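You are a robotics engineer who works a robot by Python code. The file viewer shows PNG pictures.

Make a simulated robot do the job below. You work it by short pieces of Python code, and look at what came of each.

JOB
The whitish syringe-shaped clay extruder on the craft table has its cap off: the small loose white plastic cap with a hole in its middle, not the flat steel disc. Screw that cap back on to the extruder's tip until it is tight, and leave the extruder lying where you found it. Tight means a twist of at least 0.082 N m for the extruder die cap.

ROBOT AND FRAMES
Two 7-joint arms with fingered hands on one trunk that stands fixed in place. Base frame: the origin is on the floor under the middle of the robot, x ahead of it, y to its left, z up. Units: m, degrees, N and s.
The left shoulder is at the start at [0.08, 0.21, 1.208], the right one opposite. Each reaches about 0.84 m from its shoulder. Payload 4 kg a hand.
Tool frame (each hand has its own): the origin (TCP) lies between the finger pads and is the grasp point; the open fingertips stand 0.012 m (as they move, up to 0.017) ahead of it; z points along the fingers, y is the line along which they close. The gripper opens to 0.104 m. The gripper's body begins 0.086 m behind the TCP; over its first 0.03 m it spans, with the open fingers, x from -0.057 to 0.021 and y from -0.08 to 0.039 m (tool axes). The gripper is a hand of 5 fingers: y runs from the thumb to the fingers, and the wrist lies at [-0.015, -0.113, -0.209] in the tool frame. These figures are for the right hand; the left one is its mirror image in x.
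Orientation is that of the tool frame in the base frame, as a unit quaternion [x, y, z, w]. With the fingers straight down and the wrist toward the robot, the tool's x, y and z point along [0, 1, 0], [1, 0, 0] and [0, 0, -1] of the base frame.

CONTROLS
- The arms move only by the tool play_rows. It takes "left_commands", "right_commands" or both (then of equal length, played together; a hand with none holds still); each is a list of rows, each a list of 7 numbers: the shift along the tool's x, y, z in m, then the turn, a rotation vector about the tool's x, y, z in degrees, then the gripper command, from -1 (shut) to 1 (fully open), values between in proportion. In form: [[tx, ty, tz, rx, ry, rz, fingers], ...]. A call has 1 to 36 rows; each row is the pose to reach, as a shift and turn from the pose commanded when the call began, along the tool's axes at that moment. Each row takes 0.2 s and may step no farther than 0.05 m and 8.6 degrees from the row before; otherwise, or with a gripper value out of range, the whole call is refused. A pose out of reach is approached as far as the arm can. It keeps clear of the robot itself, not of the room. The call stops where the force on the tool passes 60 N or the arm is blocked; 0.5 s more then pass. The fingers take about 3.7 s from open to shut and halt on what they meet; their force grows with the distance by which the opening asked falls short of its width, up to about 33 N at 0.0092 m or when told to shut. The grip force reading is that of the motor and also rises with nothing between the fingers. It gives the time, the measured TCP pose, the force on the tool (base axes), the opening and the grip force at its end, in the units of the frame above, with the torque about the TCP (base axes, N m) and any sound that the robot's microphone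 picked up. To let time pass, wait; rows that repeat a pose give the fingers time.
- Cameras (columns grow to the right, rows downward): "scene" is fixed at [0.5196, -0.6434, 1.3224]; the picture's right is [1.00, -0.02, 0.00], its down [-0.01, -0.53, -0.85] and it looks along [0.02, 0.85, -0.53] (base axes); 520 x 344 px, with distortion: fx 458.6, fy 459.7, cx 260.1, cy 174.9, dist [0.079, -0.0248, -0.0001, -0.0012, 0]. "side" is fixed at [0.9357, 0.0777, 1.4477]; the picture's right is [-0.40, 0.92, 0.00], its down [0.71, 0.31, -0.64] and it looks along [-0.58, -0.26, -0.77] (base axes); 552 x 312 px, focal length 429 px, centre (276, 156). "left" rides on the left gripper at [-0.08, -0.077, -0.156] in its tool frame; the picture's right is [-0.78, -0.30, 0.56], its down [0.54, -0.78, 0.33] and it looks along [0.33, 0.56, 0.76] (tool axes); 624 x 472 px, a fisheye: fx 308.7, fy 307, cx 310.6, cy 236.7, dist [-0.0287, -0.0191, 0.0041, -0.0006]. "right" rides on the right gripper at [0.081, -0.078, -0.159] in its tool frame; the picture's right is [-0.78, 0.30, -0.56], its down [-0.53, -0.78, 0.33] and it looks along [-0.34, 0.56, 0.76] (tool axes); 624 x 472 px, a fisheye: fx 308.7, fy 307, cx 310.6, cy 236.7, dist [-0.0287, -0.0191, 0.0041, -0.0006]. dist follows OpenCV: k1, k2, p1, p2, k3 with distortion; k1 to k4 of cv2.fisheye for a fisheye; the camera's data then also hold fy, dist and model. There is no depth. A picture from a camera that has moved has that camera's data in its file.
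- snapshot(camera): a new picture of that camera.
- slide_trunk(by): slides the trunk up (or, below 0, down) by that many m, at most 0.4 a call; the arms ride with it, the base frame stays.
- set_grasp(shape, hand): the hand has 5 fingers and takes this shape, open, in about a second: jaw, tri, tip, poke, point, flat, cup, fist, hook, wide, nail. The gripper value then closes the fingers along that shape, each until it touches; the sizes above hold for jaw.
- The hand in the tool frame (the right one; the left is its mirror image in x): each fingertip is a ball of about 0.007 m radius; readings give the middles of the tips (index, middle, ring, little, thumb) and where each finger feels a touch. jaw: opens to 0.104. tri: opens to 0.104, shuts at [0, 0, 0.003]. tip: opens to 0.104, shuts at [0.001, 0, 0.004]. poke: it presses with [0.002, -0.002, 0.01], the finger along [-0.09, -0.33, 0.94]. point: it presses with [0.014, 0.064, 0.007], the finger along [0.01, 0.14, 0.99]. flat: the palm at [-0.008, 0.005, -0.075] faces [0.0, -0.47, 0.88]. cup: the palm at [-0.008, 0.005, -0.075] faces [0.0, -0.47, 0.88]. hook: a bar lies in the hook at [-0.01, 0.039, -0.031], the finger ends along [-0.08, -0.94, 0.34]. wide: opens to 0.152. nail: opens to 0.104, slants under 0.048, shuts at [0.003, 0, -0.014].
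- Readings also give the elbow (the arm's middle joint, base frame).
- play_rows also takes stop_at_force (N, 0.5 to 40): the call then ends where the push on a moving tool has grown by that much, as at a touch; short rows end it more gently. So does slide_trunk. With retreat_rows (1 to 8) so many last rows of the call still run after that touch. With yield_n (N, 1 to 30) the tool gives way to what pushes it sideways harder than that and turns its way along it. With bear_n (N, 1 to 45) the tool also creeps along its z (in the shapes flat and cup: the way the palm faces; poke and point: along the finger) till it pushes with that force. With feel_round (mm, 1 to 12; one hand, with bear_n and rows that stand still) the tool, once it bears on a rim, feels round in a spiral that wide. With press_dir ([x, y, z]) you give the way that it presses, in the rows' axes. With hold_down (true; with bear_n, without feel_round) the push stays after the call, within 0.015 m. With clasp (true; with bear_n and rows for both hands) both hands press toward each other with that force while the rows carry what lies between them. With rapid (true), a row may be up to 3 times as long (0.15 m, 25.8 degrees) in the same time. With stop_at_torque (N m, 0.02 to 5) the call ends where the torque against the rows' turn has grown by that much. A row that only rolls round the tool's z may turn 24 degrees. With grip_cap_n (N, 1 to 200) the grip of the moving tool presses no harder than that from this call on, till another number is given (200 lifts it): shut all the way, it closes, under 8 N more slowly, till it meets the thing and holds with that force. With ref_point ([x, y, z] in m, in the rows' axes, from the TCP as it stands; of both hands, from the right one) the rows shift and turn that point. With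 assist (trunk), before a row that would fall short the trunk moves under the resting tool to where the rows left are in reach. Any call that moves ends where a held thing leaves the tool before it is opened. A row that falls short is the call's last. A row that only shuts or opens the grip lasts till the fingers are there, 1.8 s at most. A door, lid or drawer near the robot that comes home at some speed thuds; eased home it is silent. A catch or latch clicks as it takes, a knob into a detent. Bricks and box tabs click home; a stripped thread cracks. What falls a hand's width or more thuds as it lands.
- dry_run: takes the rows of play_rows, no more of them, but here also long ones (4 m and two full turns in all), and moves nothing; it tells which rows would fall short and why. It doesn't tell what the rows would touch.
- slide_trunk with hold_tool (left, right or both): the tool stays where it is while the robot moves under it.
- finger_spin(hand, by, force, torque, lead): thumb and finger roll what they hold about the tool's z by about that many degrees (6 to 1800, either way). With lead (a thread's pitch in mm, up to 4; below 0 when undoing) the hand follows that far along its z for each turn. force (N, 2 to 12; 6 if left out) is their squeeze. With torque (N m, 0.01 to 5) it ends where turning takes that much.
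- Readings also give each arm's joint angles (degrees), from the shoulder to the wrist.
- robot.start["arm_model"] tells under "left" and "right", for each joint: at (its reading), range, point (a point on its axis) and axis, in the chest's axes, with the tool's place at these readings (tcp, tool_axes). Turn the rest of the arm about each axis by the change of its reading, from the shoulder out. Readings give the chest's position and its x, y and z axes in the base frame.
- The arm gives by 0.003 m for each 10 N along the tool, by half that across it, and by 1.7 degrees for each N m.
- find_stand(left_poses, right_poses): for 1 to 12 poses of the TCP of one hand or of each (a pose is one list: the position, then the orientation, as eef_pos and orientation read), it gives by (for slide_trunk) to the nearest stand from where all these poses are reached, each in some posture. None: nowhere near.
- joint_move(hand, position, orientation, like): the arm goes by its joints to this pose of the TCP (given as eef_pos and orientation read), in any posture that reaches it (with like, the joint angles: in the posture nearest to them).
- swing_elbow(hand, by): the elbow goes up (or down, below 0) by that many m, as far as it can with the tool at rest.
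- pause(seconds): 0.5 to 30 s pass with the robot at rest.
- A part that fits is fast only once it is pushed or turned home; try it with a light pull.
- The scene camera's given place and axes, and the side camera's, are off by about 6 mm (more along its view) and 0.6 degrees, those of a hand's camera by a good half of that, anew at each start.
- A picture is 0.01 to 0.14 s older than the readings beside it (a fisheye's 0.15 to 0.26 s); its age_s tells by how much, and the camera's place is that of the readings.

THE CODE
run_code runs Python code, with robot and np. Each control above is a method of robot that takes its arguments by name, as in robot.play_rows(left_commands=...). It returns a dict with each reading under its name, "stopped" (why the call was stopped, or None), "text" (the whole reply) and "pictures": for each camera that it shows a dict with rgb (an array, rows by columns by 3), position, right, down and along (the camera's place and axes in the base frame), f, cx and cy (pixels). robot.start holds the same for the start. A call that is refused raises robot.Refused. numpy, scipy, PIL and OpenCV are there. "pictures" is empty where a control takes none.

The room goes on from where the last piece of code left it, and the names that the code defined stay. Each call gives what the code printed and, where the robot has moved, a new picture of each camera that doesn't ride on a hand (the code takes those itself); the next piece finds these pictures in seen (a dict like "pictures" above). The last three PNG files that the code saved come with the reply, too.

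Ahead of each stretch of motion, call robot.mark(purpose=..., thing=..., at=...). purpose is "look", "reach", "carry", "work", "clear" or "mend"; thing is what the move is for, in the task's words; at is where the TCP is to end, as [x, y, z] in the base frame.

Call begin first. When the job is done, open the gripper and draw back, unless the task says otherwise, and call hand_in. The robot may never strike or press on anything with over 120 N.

Request:
begin()

```text
The code runs in /workdir/runs/start0.
t: 0.0
left_eef_pos: [0.5059, 0.1181, 1.029]
left_orientation: [0.707, 0.707, -0.001, 0.0]
left_ft_force: [0.4, -0.1, 0.2]
left_torque: [0.02, 0.03, 0.06]
left_gripper_width: 0.1037
left_grasp_force: 0.0
left_shape: jaw
left_fingertips: [[-0.0066, 0.0576, 0.003], [0.0102, 0.0587, 0.004], [0.0283, 0.0611, -0.0003], [0.0427, 0.0573, -0.019], [0.0002, -0.0585, 0.0027]]
left_joint angles: [-9.9, 42.0, -5.0, 107.9, -6.0, -113.6, 10.5]
left_elbow: [0.2641, 0.178, 0.9728]
right_eef_pos: [0.465, -0.2895, 1.003]
right_orientation: [0.708, 0.706, -0.001, -0.001]
right_ft_force: [-0.6, 0.8, 1.0]
right_torque: [0.01, -0.04, 0.01]
right_gripper_width: 0.1039
right_grasp_force: 0.0
right_shape: jaw
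right_fingertips: [[0.0063, 0.0579, 0.0022], [-0.0112, 0.0587, 0.0041], [-0.0277, 0.0594, 0.0002], [-0.0428, 0.0571, -0.0182], [0.0002, -0.0596, 0.0021]]
right_joint angles: [6.2, 34.2, 15.8, 115.7, 4.8, -114.0, -18.8]
right_elbow: [0.2322, -0.2219, 0.9487]
trunk travel left (down, up): [-0.583, 0.257]
chest position: [0.0028, -0.0004, 1.2076]
chest axes: [[1.0, -0.0002, -0.0026], [0.0002, 1.0, 0.0004], [0.0026, -0.0004, 1.0]]
at 0 s; pictures: scene, side
```

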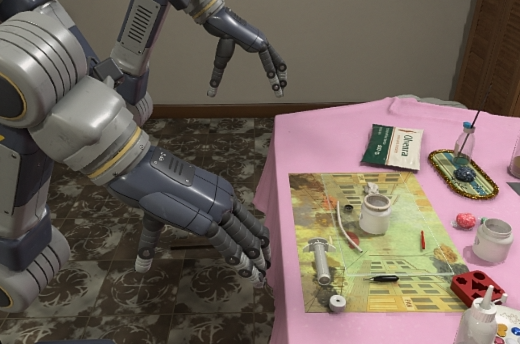

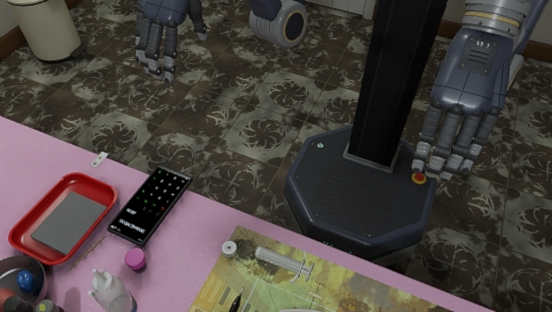

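```python
from PIL import Image
import cv2
print(robot.start.keys())
P=robot.start['pictures']
for k,v in P.items(): print(k,{a:b for a,b in v.items() if a!='rgb'})
def crop(p,box,s,name):
    im=Image.fromarray(p['rgb'] if isinstance(p,dict) else p).crop(box)
    im=im.resize((im.width*s,im.height*s),Image.BICUBIC); im.save(name)
crop(P['scene'],(280,210,400,330),8,'a.png')
crop(P['side'],(200,220,330,300),8,'b.png')
L=robot.snapshot(camera='left'); R=robot.snapshot(camera='right')
print(L.keys())
Image.fromarray(np.hstack([L['pictures']['left']['rgb'],R['pictures']['right']['rgb']])).save('c.png')
print(robot.start['arm_model'])
```

```text
dict_keys(['stopped', 'text', 't', 'left_eef_pos', 'left_orientation', 'left_ft_force', 'left_torque', 'left_gripper_width', 'left_grasp_force', 'left_shape', 'left_fingertips', 'left_joint angles', 'left_elbow', 'right_eef_pos', 'right_orientation', 'right_ft_force', 'right_torque', 'right_gripper_width', 'right_grasp_force', 'right_shape', 'right_fingertips', 'right_joint angles', 'right_elbow', 'trunk travel left (down, up)', 'chest position', 'chest axes', 'pictures', 'arm_model'])
scene {'position': array([ 0.5196, -0.6434,  1.3224]), 'right': array([ 0.9998, -0.0193,  0.    ]), 'down': array([-0.0101, -0.5256, -0.8507]), 'along': array([ 0.0164,  0.8505, -0.5257]), 'f': 458.6, 'cx': 260.1, 'cy': 174.9, 'fy': 459.7, 'dist': array([ 0.079 , -0.0248, -0.0001, -0.0012,  0.    ]), 'model': 'radial', 'age_s': 0.089}
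right {'position': array([ 0.3872, -0.2086,  1.1611]), 'right': array([ 0.2958, -0.7771,  0.5555]), 'down': array([-0.7783, -0.5332, -0.3315]), 'along': array([ 0.5538, -0.3343, -0.7626]), 'f': 308.7, 'cx': 310.6, 'cy': 236.7, 'fy': 307.0, 'dist': array([-0.0287, -0.0191,  0.0041, -0.0006]), 'model': 'fisheye', 'age_s': 0.2}
left {'position': array([0.4289, 0.0367, 1.1888]), 'right': array([-0.2991, -0.7753, -0.5563]), 'down': array([-0.7764,  0.5367, -0.3304]), 'along': array([ 0.5547,  0.3331, -0.7625]), 'f': 308.7, 'cx': 310.6, 'cy': 236.7, 'fy': 307.0, 'dist': array([-0.0287, -0.0191,  0.0041, -0.0006]), 'model': 'fisheye', 'age_s': 0.232}
side {'position': array([0.9357, 0.0777, 1.4477]), 'right': array([-0.4024,  0.9154,  0.    ]), 'down': array([ 0.707 ,  0.3108, -0.6352]), 'along': array([-0.5815, -0.2556, -0.7724]), 'f': 428.6, 'cx': 276.0, 'cy': 156.0, 'age_s': 0.09}
dict_keys(['stopped', 'text', 'taken', 'pictures'])
{'left': {'at': [-9.91, 42.02, -4.99, 107.89, -5.96, -113.62, 10.51], 'range': [[-107.0, 107.0], [-66.0, 124.0], [-147.0, 147.0], [2.0, 147.0], [-164.0, 164.0], [-115.0, 115.0], [-172.0, 172.0]], 'point': [[0.0767, 0.2105, 0.0702], [0.0769, 0.2105, 0.0002], [0.1364, 0.2001, -0.0665], [0.261, 0.1801, -0.2355], [0.2897, 0.1676, -0.1426], [0.3865, 0.1335, 0.0337], [0.4288, 0.1334, -0.022]], 'axis': [[-0.0026, 0.0004, 1.0], [-0.1721, -0.9851, 0.0], [-0.6613, 0.1155, 0.7412], [-0.235, -0.9702, -0.0585], [-0.4747, 0.1671, -0.8641], [-0.1456, -0.9832, -0.1101], [-0.605, 0.0005, 0.7962]], 'slides': [False, False, False, False, False, False, False], 'tcp': [0.5008, 0.1184, -0.175], 'tool_axes': [[0.0003, 1.0, -0.0003], [1.0, -0.0003, 0.004], [0.004, -0.0003, -1.0]]}, 'right': {'at': [6.2, 34.15, 15.81, 115.73, 4.78, -114.02, -18.81], 'range': [[-107.0, 107.0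], [-66.0, 124.0], [-147.0, 147.0], [2.0, 147.0], [-164.0, 164.0], [-115.0, 115.0], [-172.0, 172.0]], 'point': [[0.0767, -0.2095, 0.0704], [0.0769, -0.2095, 0.0004], [0.1273, -0.215, -0.074], [0.2297, -0.2207, -0.2583], [0.2555, -0.2448, -0.1668], [0.3457, -0.3049, 0.006], [0.388, -0.3049, -0.0497]], 'axis': [[0.0026, -0.0004, -1.0], [-0.1081, -0.9941, 0.0001], [0.5602, -0.061, -0.8261], [-0.3278, -0.9322, -0.1534], [0.4421, -0.2949, 0.8471], [-0.2571, -0.9465, -0.1953], [0.605, -0.0001, -0.7962]], 'slides': [False, False, False, False, False, False, False], 'tcp': [0.46, -0.2899, -0.2028], 'tool_axes': [[0.0004, 1.0, 0.0002], [1.0, -0.0004, 0.004], [0.004, 0.0002, -1.0]]}}
at 0 s; pictures: a.png, b.png, c.png
```

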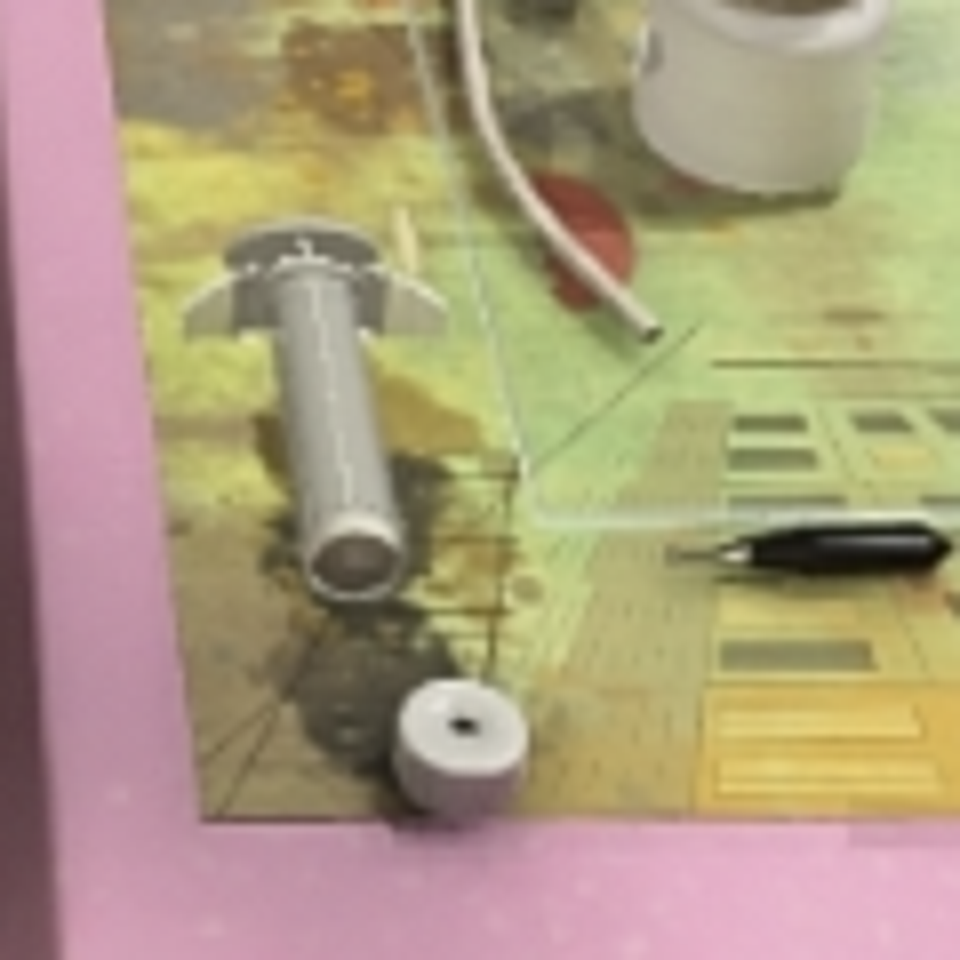

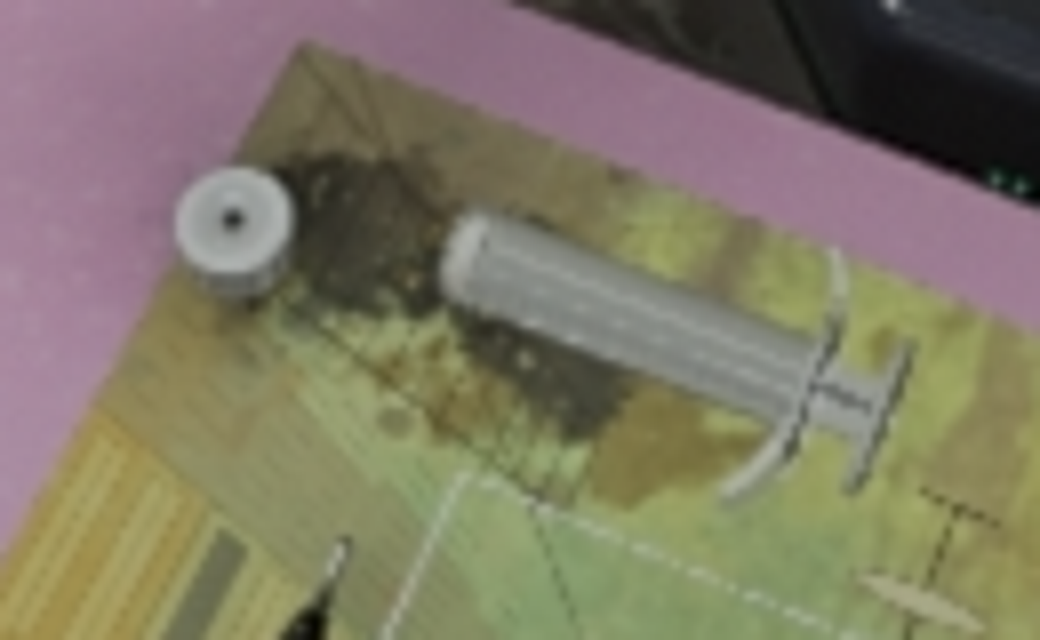

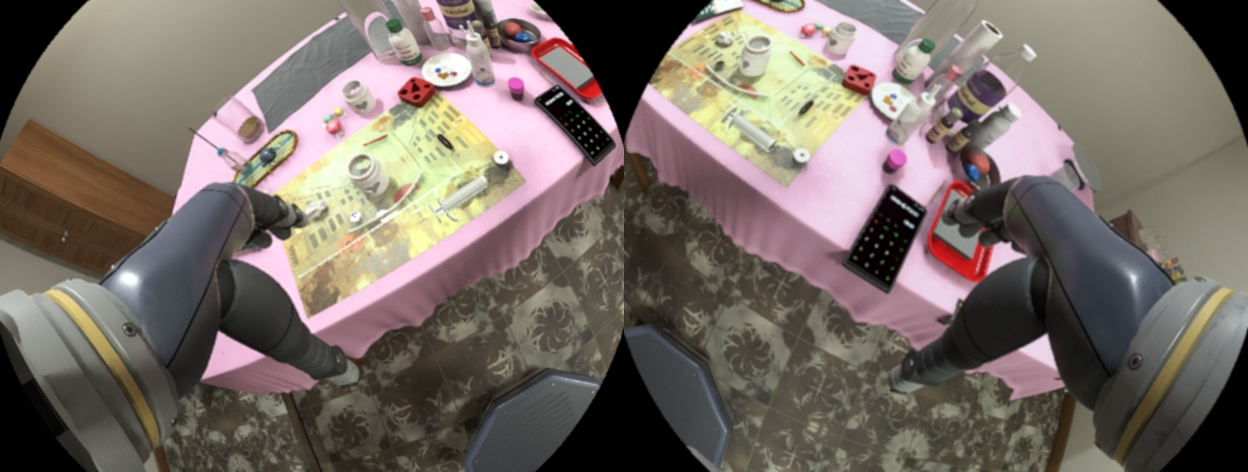

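```python
from scipy.spatial.transform import Rotation as Rot
np.set_printoptions(precision=4,suppress=True,linewidth=160)
def K_(c): return np.array([[c['f'],0,c['cx']],[0,c.get('fy',c['f']),c['cy']],[0,0,1.]])
def Rc(c): return np.array([c['right'],c['down'],c['along']]).T
def ray(c,uv):
    p=np.array([[uv]],float)
    if c.get('model')=='fisheye': n=cv2.fisheye.undistortPoints(p,K_(c),np.array(c['dist'],float))[0,0]
    elif 'dist' in c: n=cv2.undistortPoints(p,K_(c),np.array(c['dist'],float))[0,0]
    else: n=cv2.undistortPoints(p,K_(c),None)[0,0]
    d=Rc(c)@np.array([n[0],n[1],1]); return np.array(c['position'],float),d/np.linalg.norm(d)
def proj(c,X):
    X=np.atleast_2d(X).astype(float); Y=(X-c['position'])@Rc(c)
    z=np.zeros(3)
    if c.get('model')=='fisheye': u=cv2.fisheye.projectPoints(Y.reshape(-1,1,3),z,z,K_(c),np.array(c['dist'],float))[0]
    else: u=cv2.projectPoints(Y.reshape(-1,1,3),z,z,K_(c),np.array(c.get('dist',np.zeros(5)),float))[0]
    return u.reshape(-1,2)
def tri(obs):
    A=np.zeros((3,3));b=np.zeros(3)
    rs=[ray(c,uv) for c,uv in obs]
    for o,d in rs:
        M=np.eye(3)-np.outer(d,d);A+=M;b+=M@o
    X=np.linalg.solve(A,b)
    return X,[round(float(np.linalg.norm(np.cross(X-o,d))),4) for o,d in rs]
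def onz(c,uv,z):
    o,d=ray(c,uv); return o+d*(z-o[2])/d[2]
L0=L['pictures']['left'];R0=R['pictures']['right'];S0=P['scene'];D0=P['side']
crop(L0,(420,135,540,235),8,'a.png')
crop(R0,(85,95,205,195),8,'b.png')
crop(S0,(270,90,520,344),4,'c.png')
```

```text
at 0 s; pictures: a.png, b.png, c.png
```

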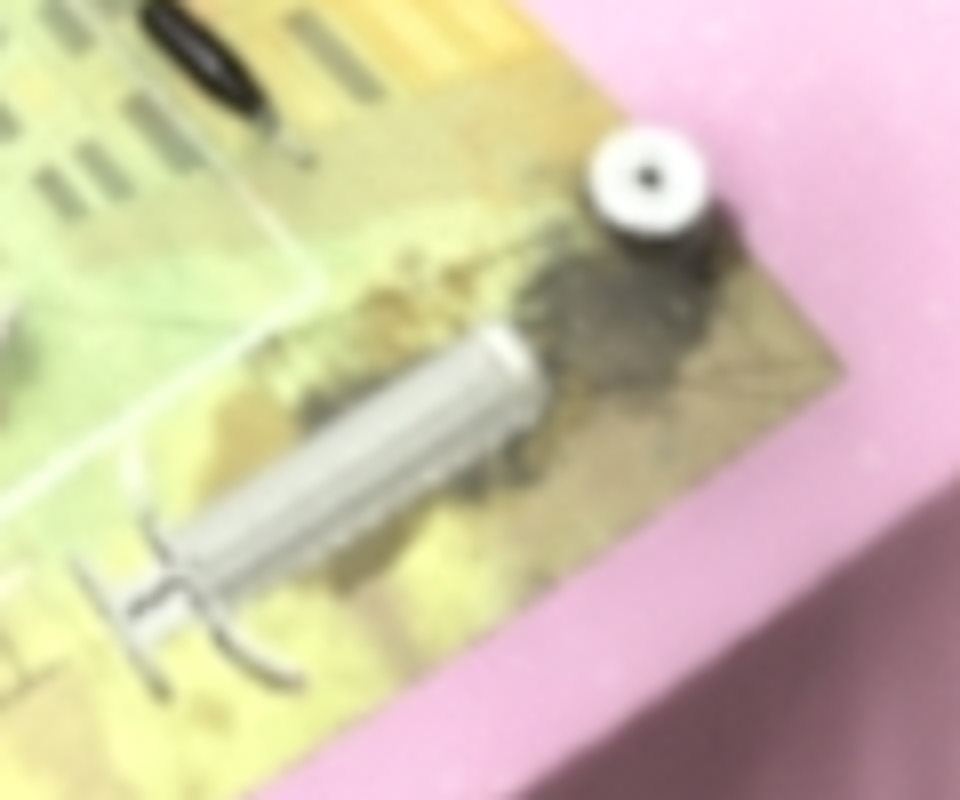

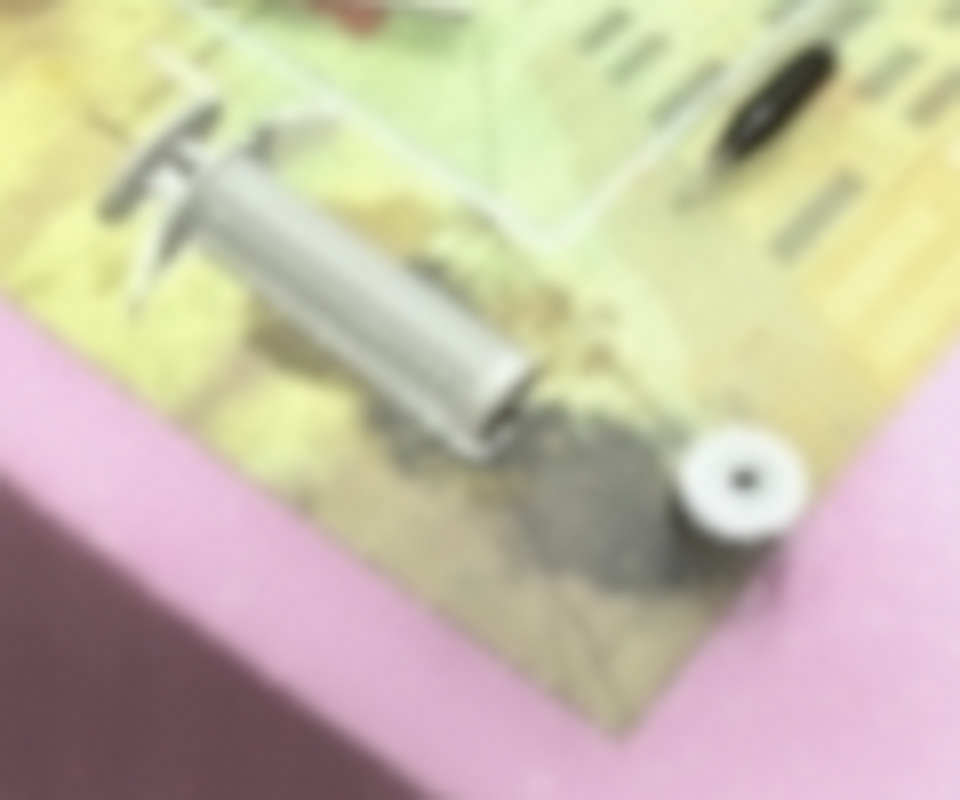

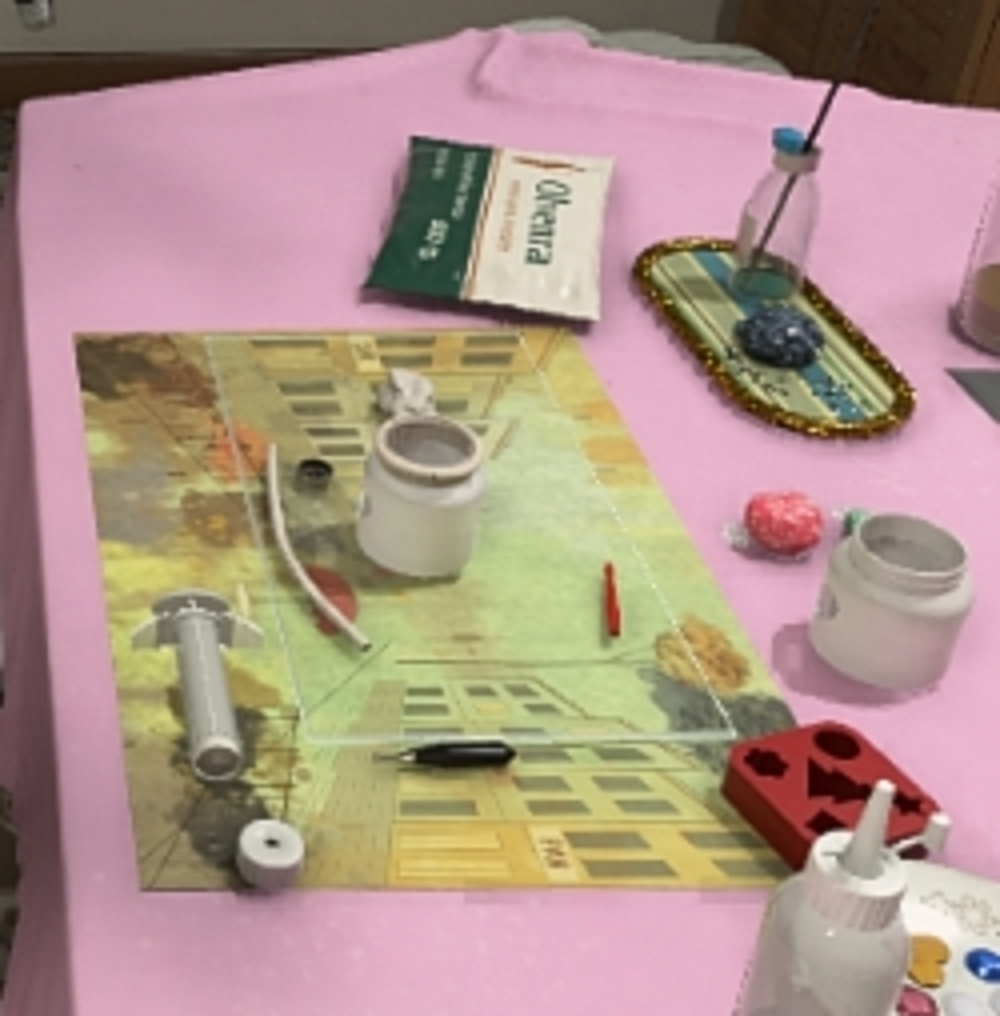

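```python
def s_(X,Y): return (S0,(280+X/8-.5,210+Y/8-.5))
def d_(X,Y): return (D0,(200+X/8-.5,220+Y/8-.5))
def l_(X,Y): return (L0,(420+X/8-.5,135+Y/8-.5))
def r_(X,Y): return (R0,(85+X/8-.5,95+Y/8-.5))
pts={'hole':[s_(463,724),d_(234,217),l_(648,177),r_(744,480)],
'corner':[s_(203,820),d_(305,40),l_(848,372),r_(622,745)],
'glasscorner':[s_(530,512),d_(468,472),l_(325,292),r_(550,243)],
'tip':[s_(353,563),d_(462,255),l_(520,362),r_(508,413)],
'plunger':[s_(302,255),d_(880,418),l_(120,628),r_(160,160)],
'wingnear':[s_(185,325),d_(835,250),l_(300,685),r_(135,305)],
'wingfar':[s_(447,322),d_(725,497),l_(130,440),r_(335,110)],
'pentip':[s_(668,555),d_(345,540),l_(308,162),r_(683,205)]}
for k,v in pts.items(): print(k,*tri(v),'| hand',*tri(v[2:]),'| fix',*tri(v[:2]))
```

```text
hole [ 0.6514 -0.13    0.7762] [0.0027, 0.0075, 0.0073, 0.0025] | hand [ 0.6572 -0.1261  0.7681] [0.0017, 0.0017] | fix [ 0.6498 -0.1366  0.7794] [0.0001, 0.0001]
corner [ 0.5996 -0.1408  0.7617] [0.0022, 0.0074, 0.0073, 0.0016] | hand [ 0.605  -0.1375  0.7517] [0.0009, 0.0009] | fix [ 0.5985 -0.1471  0.7657] [0.0003, 0.0003]
glasscorner [ 0.678  -0.0621  0.7666] [0.0027, 0.0066, 0.0063, 0.0031] | hand [ 0.6821 -0.0574  0.7616] [0.002, 0.002] | fix [ 0.6769 -0.0682  0.7684] [0.0007, 0.0007]
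tip [ 0.6369 -0.083   0.7724] [0.0023, 0.0065, 0.0063, 0.0021] | hand [ 0.6417 -0.0788  0.7654] [0.0012, 0.0012] | fix [ 0.6358 -0.0889  0.7747] [0.0005, 0.0005]
plunger [0.6369 0.0127 0.776 ] [0.0034, 0.0063, 0.0058, 0.003] | hand [0.6396 0.0182 0.7724] [0.0007, 0.0007] | fix [0.6364 0.0064 0.7771] [0.0005, 0.0005]
wingnear [ 0.6069 -0.0098  0.7764] [0.0047, 0.0066, 0.0062, 0.0034] | hand [ 0.6096 -0.0041  0.7728] [0.001, 0.001] | fix [ 0.6061 -0.0165  0.7776] [0.0018, 0.0018]
wingfar [ 0.6672 -0.0099  0.7777] [0.0053, 0.0065, 0.0062, 0.0044] | hand [ 0.6701 -0.0042  0.7759] [0.001, 0.001] | fix [ 0.6654 -0.0166  0.7771] [0.0009, 0.0009]
pentip [ 0.7032 -0.0778  0.7694] [0.0027, 0.0072, 0.0071, 0.0026] | hand [ 0.7092 -0.073   0.762 ] [0.0019, 0.0019] | fix [ 0.7019 -0.0843  0.7719] [0.0003, 0.0003]
at 0 s; pictures: none, as the robot has not moved
```

```python
def ortho(c,z,x0=0.57,x1=0.95,y0=-0.2,y1=0.32,res=0.001):
    xs=np.arange(x0,x1,res); ys=np.arange(y1,y0,-res)
    X,Y=np.meshgrid(xs,ys); G=np.stack([X,Y,np.full_like(X,z)],-1).reshape(-1,3)
    u=proj(c,G).reshape(len(ys),len(xs),2).astype(np.float32)
    front=(((G-c['position'])@c['along'])>0.01).reshape(X.shape)
    u[~front]=-10
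    return cv2.remap(c['rgb'],u[...,0],u[...,1],cv2.INTER_CUBIC,borderValue=0)
O=[ortho(c,0.761) for c in (S0,D0,L0,R0)]
Image.fromarray(np.hstack(O)).save('a.png')
crop(S0,(110,0,310,300),4,'b.png')
crop(D0,(0,0,552,312),3,'c.png')
```

```text
at 0 s; pictures: a.png, b.png, c.png
```

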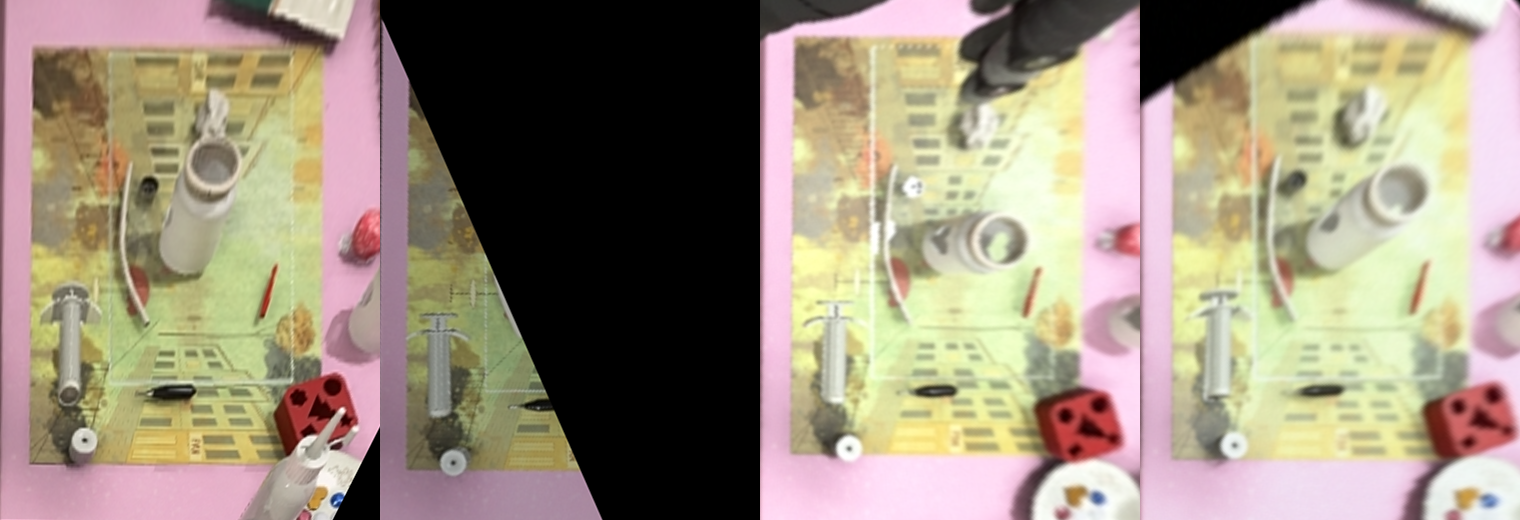

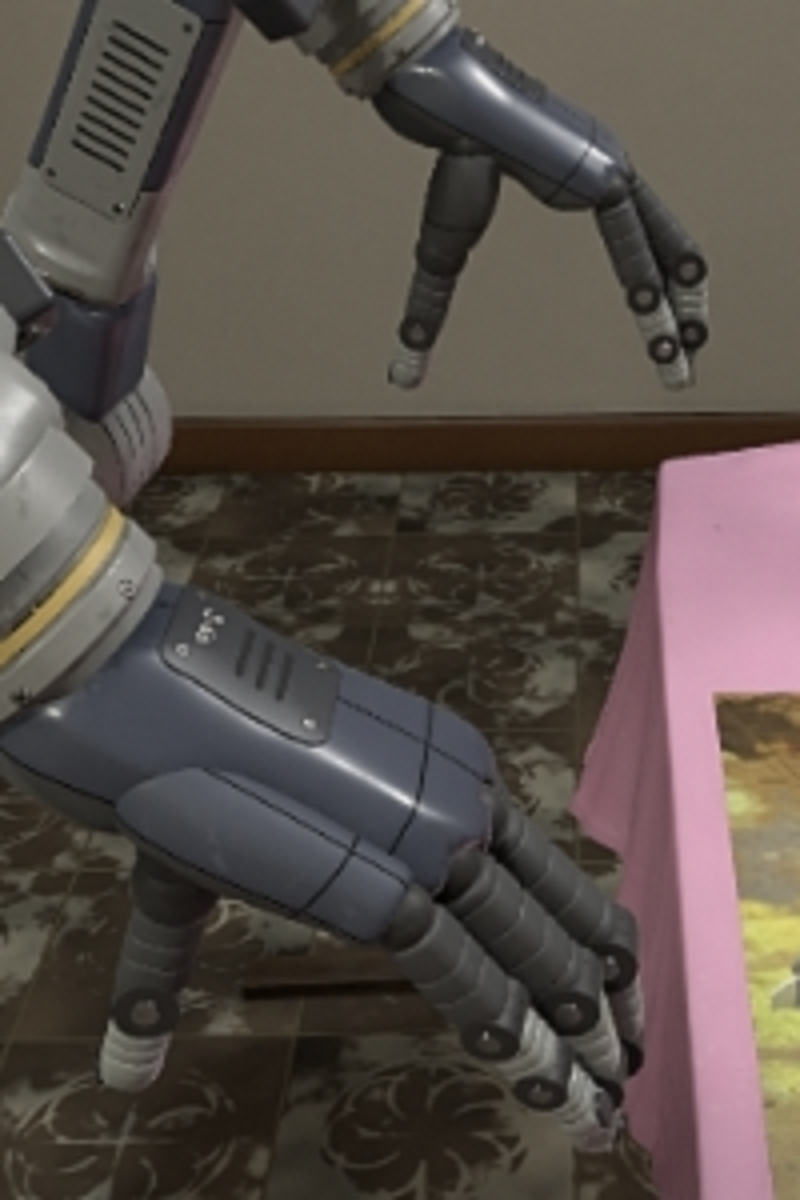

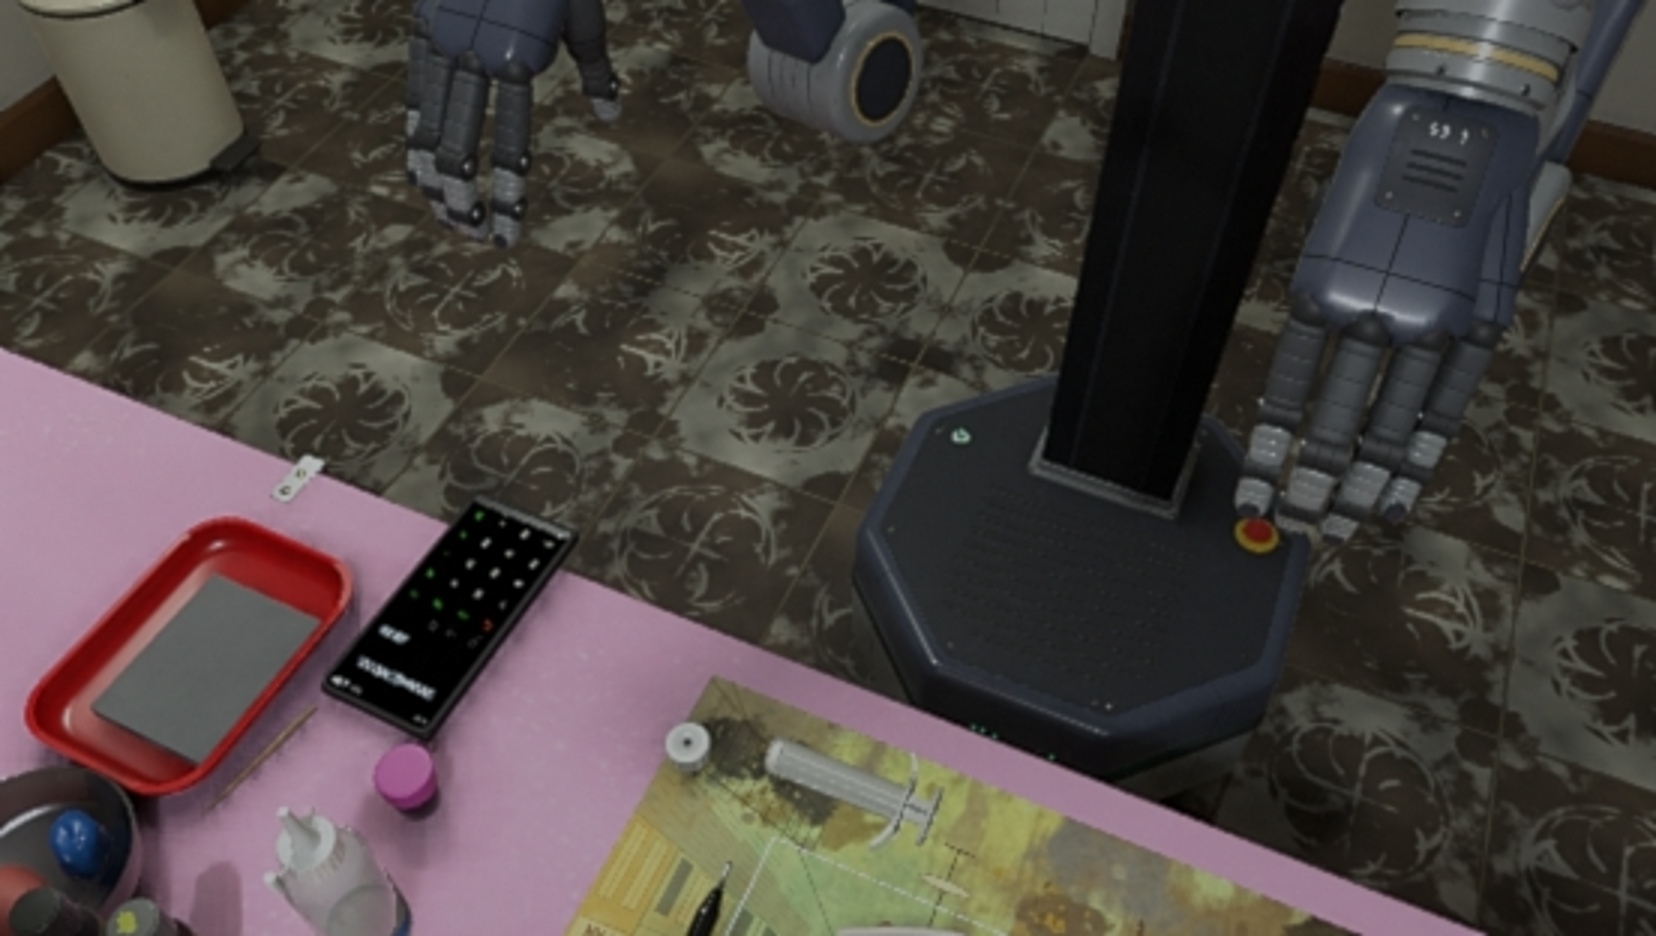

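```python
from scipy.spatial.transform import Slerp
st=dict(robot.start)
grip={'left':1.0,'right':1.0}
def upd(r):
    for k,v in r.items():
        if k not in('pictures',): st[k]=v
    return r
def pose(h): return np.array(st[h+'_eef_pos'],float),Rot.from_quat(st[h+'_orientation'])
DOWN=Rot.from_matrix(np.array([[0,1,0],[1,0,0],[0,0,-1.]]).T)
def RZ(a): return Rot.from_euler('z',a,degrees=True)
def RX(a): return Rot.from_euler('x',a,degrees=True)
def RY(a): return Rot.from_euler('y',a,degrees=True)
def gval(w): return float(np.clip(2*w/0.104-1,-1,1))
def torows(h,poses,gs,base=None):
    p0,R0_=base or pose(h)
    return [[*map(float,R0_.inv().apply(p-p0)),*map(float,(R0_.inv()*Rr).as_rotvec(degrees=True)),float(g)] for (p,Rr),g in zip(poses,gs)]
def ease(n):
    t=np.arange(1,n+1)/n; return 0.35*t+0.65*(0.5-0.5*np.cos(np.pi*t))
def line(h,p1,R1,n,g1=None,via=None,base=None):
    p0,R0_=base or pose(h); p1=np.array(p1,float); R1=R0_ if R1 is None else R1
    sl=Slerp([0,1],Rot.concatenate([R0_,R1])); s=np.clip(ease(n),0,1)
    g0=grip[h]; g1=g0 if g1 is None else g1
    if via is None: ps=[p0+(p1-p0)*a for a in s]
    else: ps=[(1-a)**2*p0+2*a*(1-a)*np.array(via)+a*a*p1 for a in s]
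    return torows(h,[(p,sl(a)) for p,a in zip(ps,s)],[g0+(g1-g0)*min(1,(i+1)/max(1,n-2)) for i in range(n)],base)
def play(**k):
    r=upd(robot.play_rows(**k))
    for h in('left','right'):
        if h+'_commands' in k: grip[h]=k[h+'_commands'][-1][6]
    return r
def tips(h):
    p,Rr=pose(h); return p+Rr.apply(np.array(st[h+'_fingertips']))
def overlay(c,box,s,name=None,pts=(),lines=(),gain=1):
    im=Image.fromarray(np.clip(c['rgb']*float(gain),0,255).astype(np.uint8)).crop(box); im=np.array(im.resize((im.width*s,im.height*s),Image.BICUBIC))
    f=lambda X:((proj(c,X)+.5-np.array(box[:2]))*s)
    for X in pts:
        for u in f(X): cv2.circle(im,(int(u[0]),int(u[1])),3,(255,0,0),-1)
    cols=[(255,0,0),(0,0,255),(0,170,0),(255,0,255)]
    for i,X in enumerate(lines): cv2.polylines(im,[np.round(f(X)).astype(np.int32)],False,cols[i%4],1,cv2.LINE_AA)
    if name: Image.fromarray(im).save(name)
    return im
overlay(S0,(110,0,310,300),4,'a.png',[tips('left'),tips('right')])
a=overlay(L0,(220,170,400,410),4,None,[tips('left')],gain=1.5); b=overlay(R0,(230,170,410,410),4,None,[tips('right')],gain=1.5)
Image.fromarray(np.hstack([a,b])).save('b.png')
overlay(D0,(100,0,552,200),3,'c.png',[tips('left'),tips('right')],gain=1.5)
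for yaw in (20,40,60):
    UP=RZ(yaw)*RX(-90)*DOWN
    ps=[(np.array([0.637,-0.047,0.86]),DOWN),(np.array([0.637,-0.047,0.777]),DOWN),(np.array([0.63,-0.03,0.85]),DOWN),(np.array([0.59,0.04,0.87]),UP)]
    print(yaw,robot.dry_run(left_commands=torows('left',ps,[0]*4))['text'])
ps=[(np.array([0.651,-0.13,0.86]),DOWN),(np.array([0.651,-0.13,0.775]),DOWN),(np.array([0.64,-0.1,0.94]),DOWN),(np.array([0.59,0.04,0.95]),DOWN),(np.array([0.59,0.04,0.91]),DOWN)]
print(robot.dry_run(right_commands=torows('right',ps,[0]*5))['text'])
```

```text
20 every row is in reach
left fingertips at the last pose, as now bent (base frame): [[0.645, 0.057, 0.878], [0.646, 0.056, 0.861], [0.646, 0.061, 0.844], [0.636, 0.077, 0.829], [0.534, 0.018, 0.871]]
40 every row is in reach
left fingertips at the last pose, as now bent (base frame): [[0.636, 0.075, 0.878], [0.637, 0.075, 0.861], [0.635, 0.079, 0.844], [0.621, 0.091, 0.829], [0.545, 0.001, 0.871]]
60 every row is in reach
left fingertips at the last pose, as now bent (base frame): [[0.621, 0.089, 0.878], [0.622, 0.089, 0.861], [0.619, 0.092, 0.844], [0.601, 0.099, 0.829], [0.561, -0.012, 0.871]]
every row is in reach
right fingertips at the last pose, as now bent (base frame): [[0.646, 0.046, 0.908], [0.648, 0.029, 0.907], [0.648, 0.012, 0.911], [0.646, -0.003, 0.93], [0.529, 0.039, 0.908]]
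at 0 s; pictures: scene, side, a.png, b.png, c.png
```

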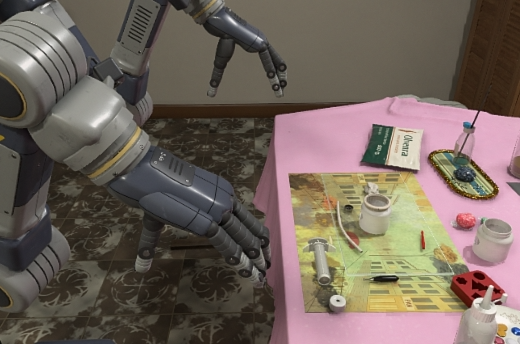

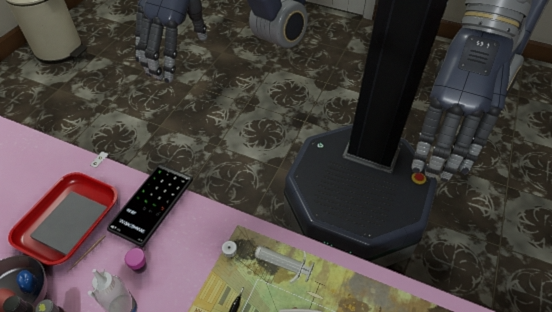

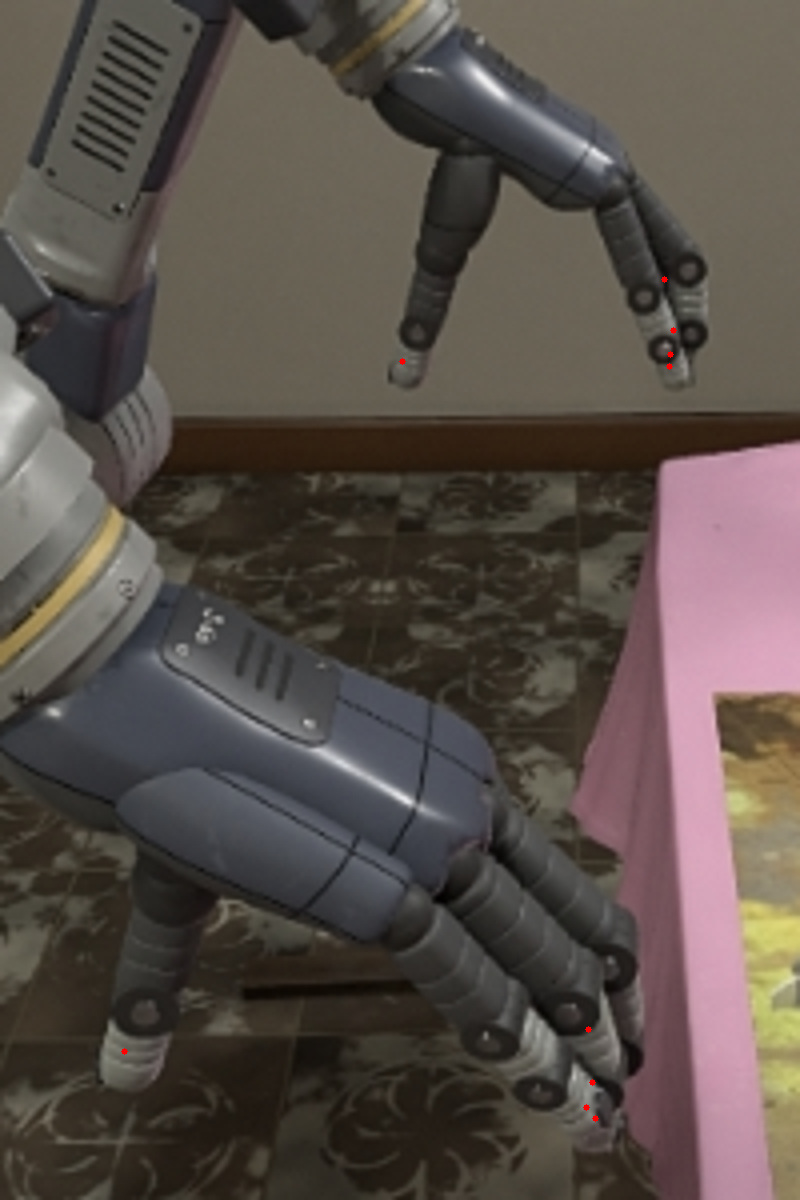

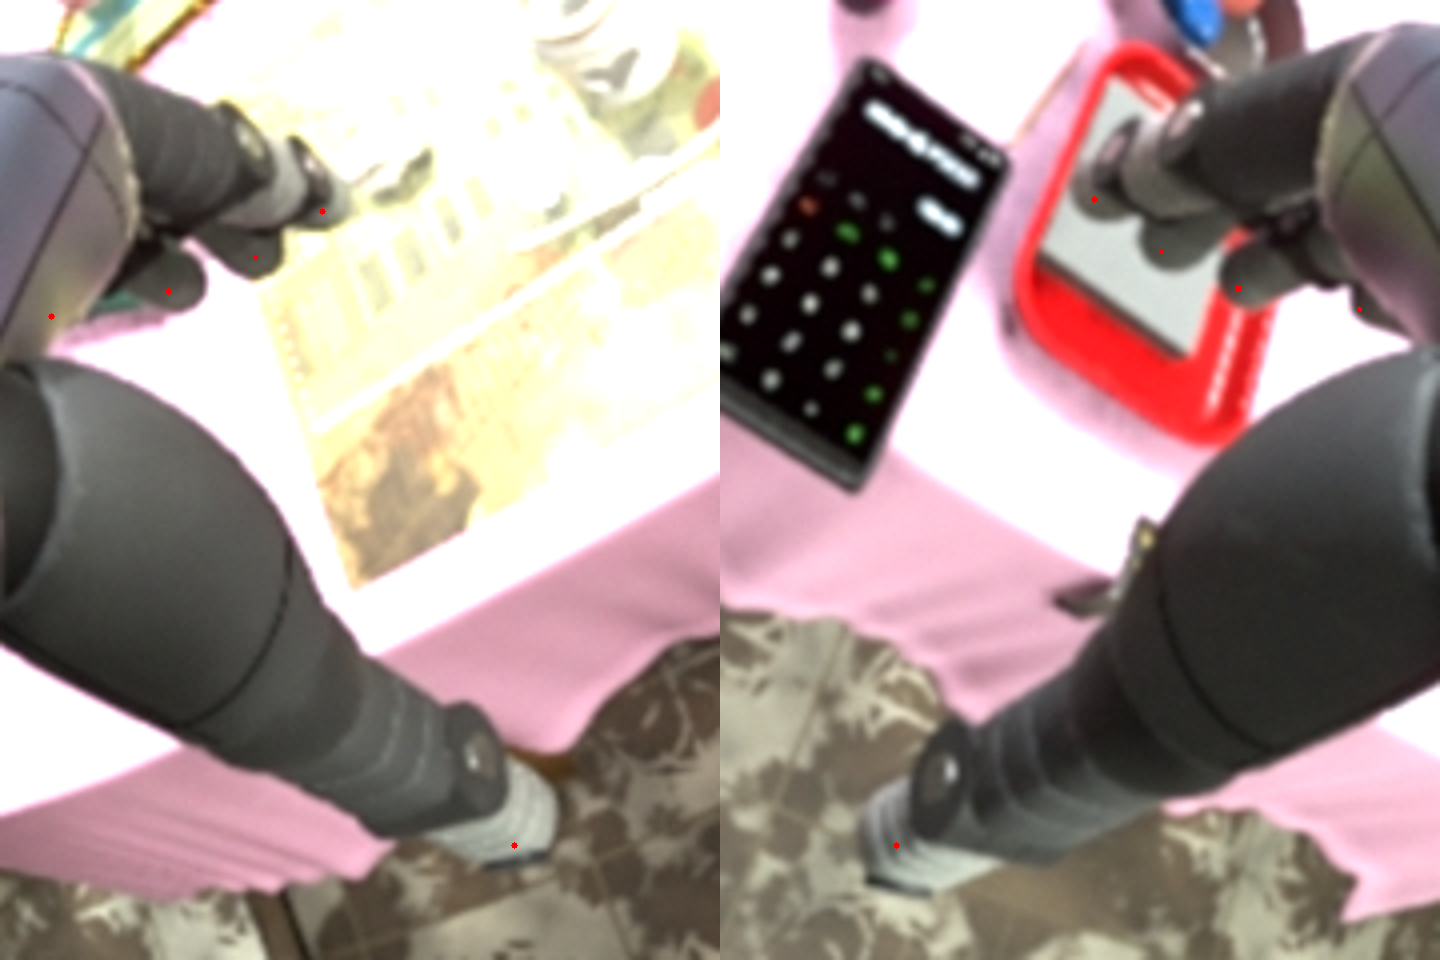

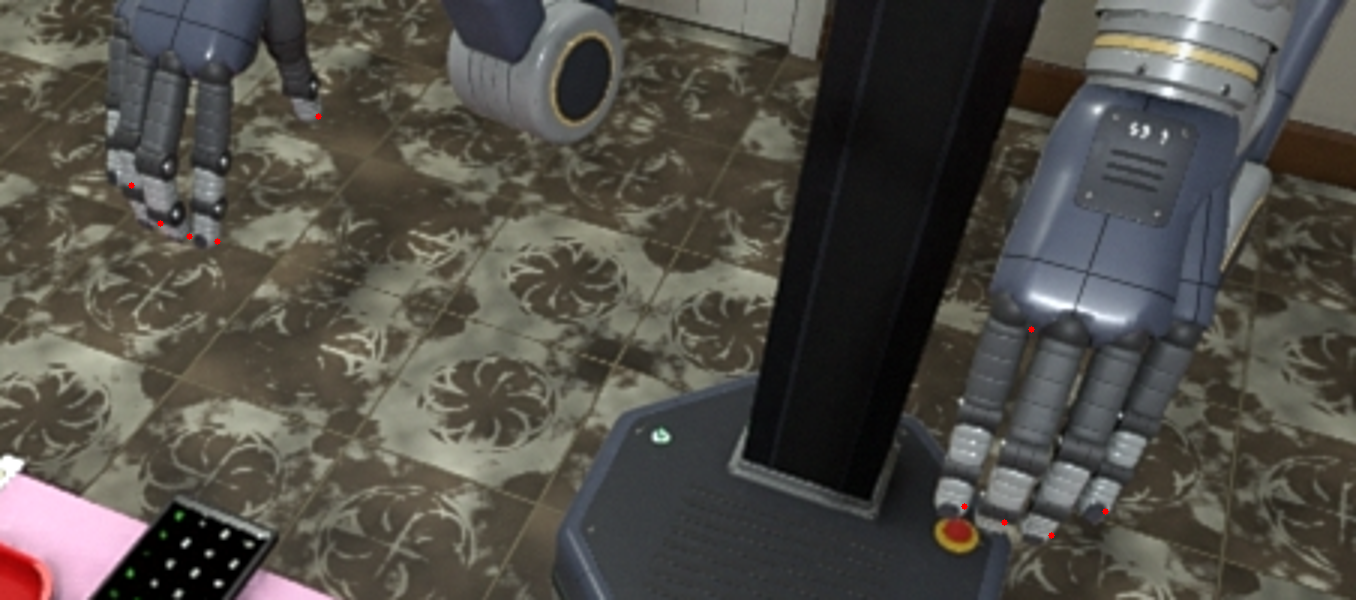

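```python
views=[]
def snap(cam,n=1):
    cs=[robot.snapshot(camera=cam)['pictures'][cam] for _ in range(n)]
    c=dict(cs[-1]); c['rgb']=np.round(np.mean([x['rgb'] for x in cs],0)).astype(np.uint8); c['name']=cam
    c['poses']={h:pose(h) for h in('left','right')}; c['tips']={h:tips(h) for h in('left','right')}
    return c
S0=snap('scene',3);D0=snap('side',3);L0=snap('left',3);R0=snap('right',3)
robot.mark(purpose='reach',thing='clay extruder',at=[0.638,-0.045,0.777])
upd(robot.set_grasp(shape='tri',hand='left'))
r=play(left_commands=line('left',[0.638,-0.045,0.825],DOWN,16,gval(0.046),via=[0.625,-0.03,0.95]))
print(r['text'])
snap('left');L1=snap('left',3)
overlay(L1,(0,0,624,472),2,'a.png',[tips('left')])
```

```text
t: 5.2
left_eef_pos: [0.6371, -0.0455, 0.8264]
left_orientation: [0.707, 0.707, 0.0, -0.001]
left_ft_force: [-0.4, -0.5, -0.5]
left_torque: [0.01, -0.02, 0.01]
left_gripper_width: 0.0454
left_grasp_force: 0.0
left_shape: tri
left_fingertips: [[-0.0097, 0.0292, 0.0044], [0.0089, 0.0301, 0.0039], [0.0248, -0.0075, -0.054], [0.0367, -0.0075, -0.0622], [-0.0002, -0.0316, 0.0035]]
left_joint angles: [-24.3, 47.2, -10.0, 48.5, -13.3, -64.1, 35.6]
left_elbow: [0.27, 0.1289, 0.9898]
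right_eef_pos: [0.4651, -0.2899, 1.003]
right_orientation: [0.708, 0.706, -0.001, -0.001]
right_ft_force: [0.1, -0.4, 0.0]
right_torque: [0.02, 0.03, 0.0]
right_gripper_width: 0.1039
right_grasp_force: 0.1
right_shape: jaw
right_fingertips: [[0.0063, 0.0579, 0.0022], [-0.0112, 0.0587, 0.0041], [-0.0277, 0.0594, 0.0002], [-0.0428, 0.0571, -0.0182], [0.0002, -0.0596, 0.0021]]
right_joint angles: [6.2, 34.2, 15.8, 115.7, 4.8, -114.1, -18.8]
right_elbow: [0.2331, -0.2184, 0.9502]
left joints allow a turn about the tool's z of: [80.0, -40.0]
trunk travel left (down, up): [-0.583, 0.257]
chest position: [0.0031, -0.0009, 1.2076]
chest axes: [[1.0, 0.0, -0.0028], [0.0, 1.0, 0.0008], [0.0028, -0.0008, 1.0]]
at 5 s; pictures: scene, side, a.png
```

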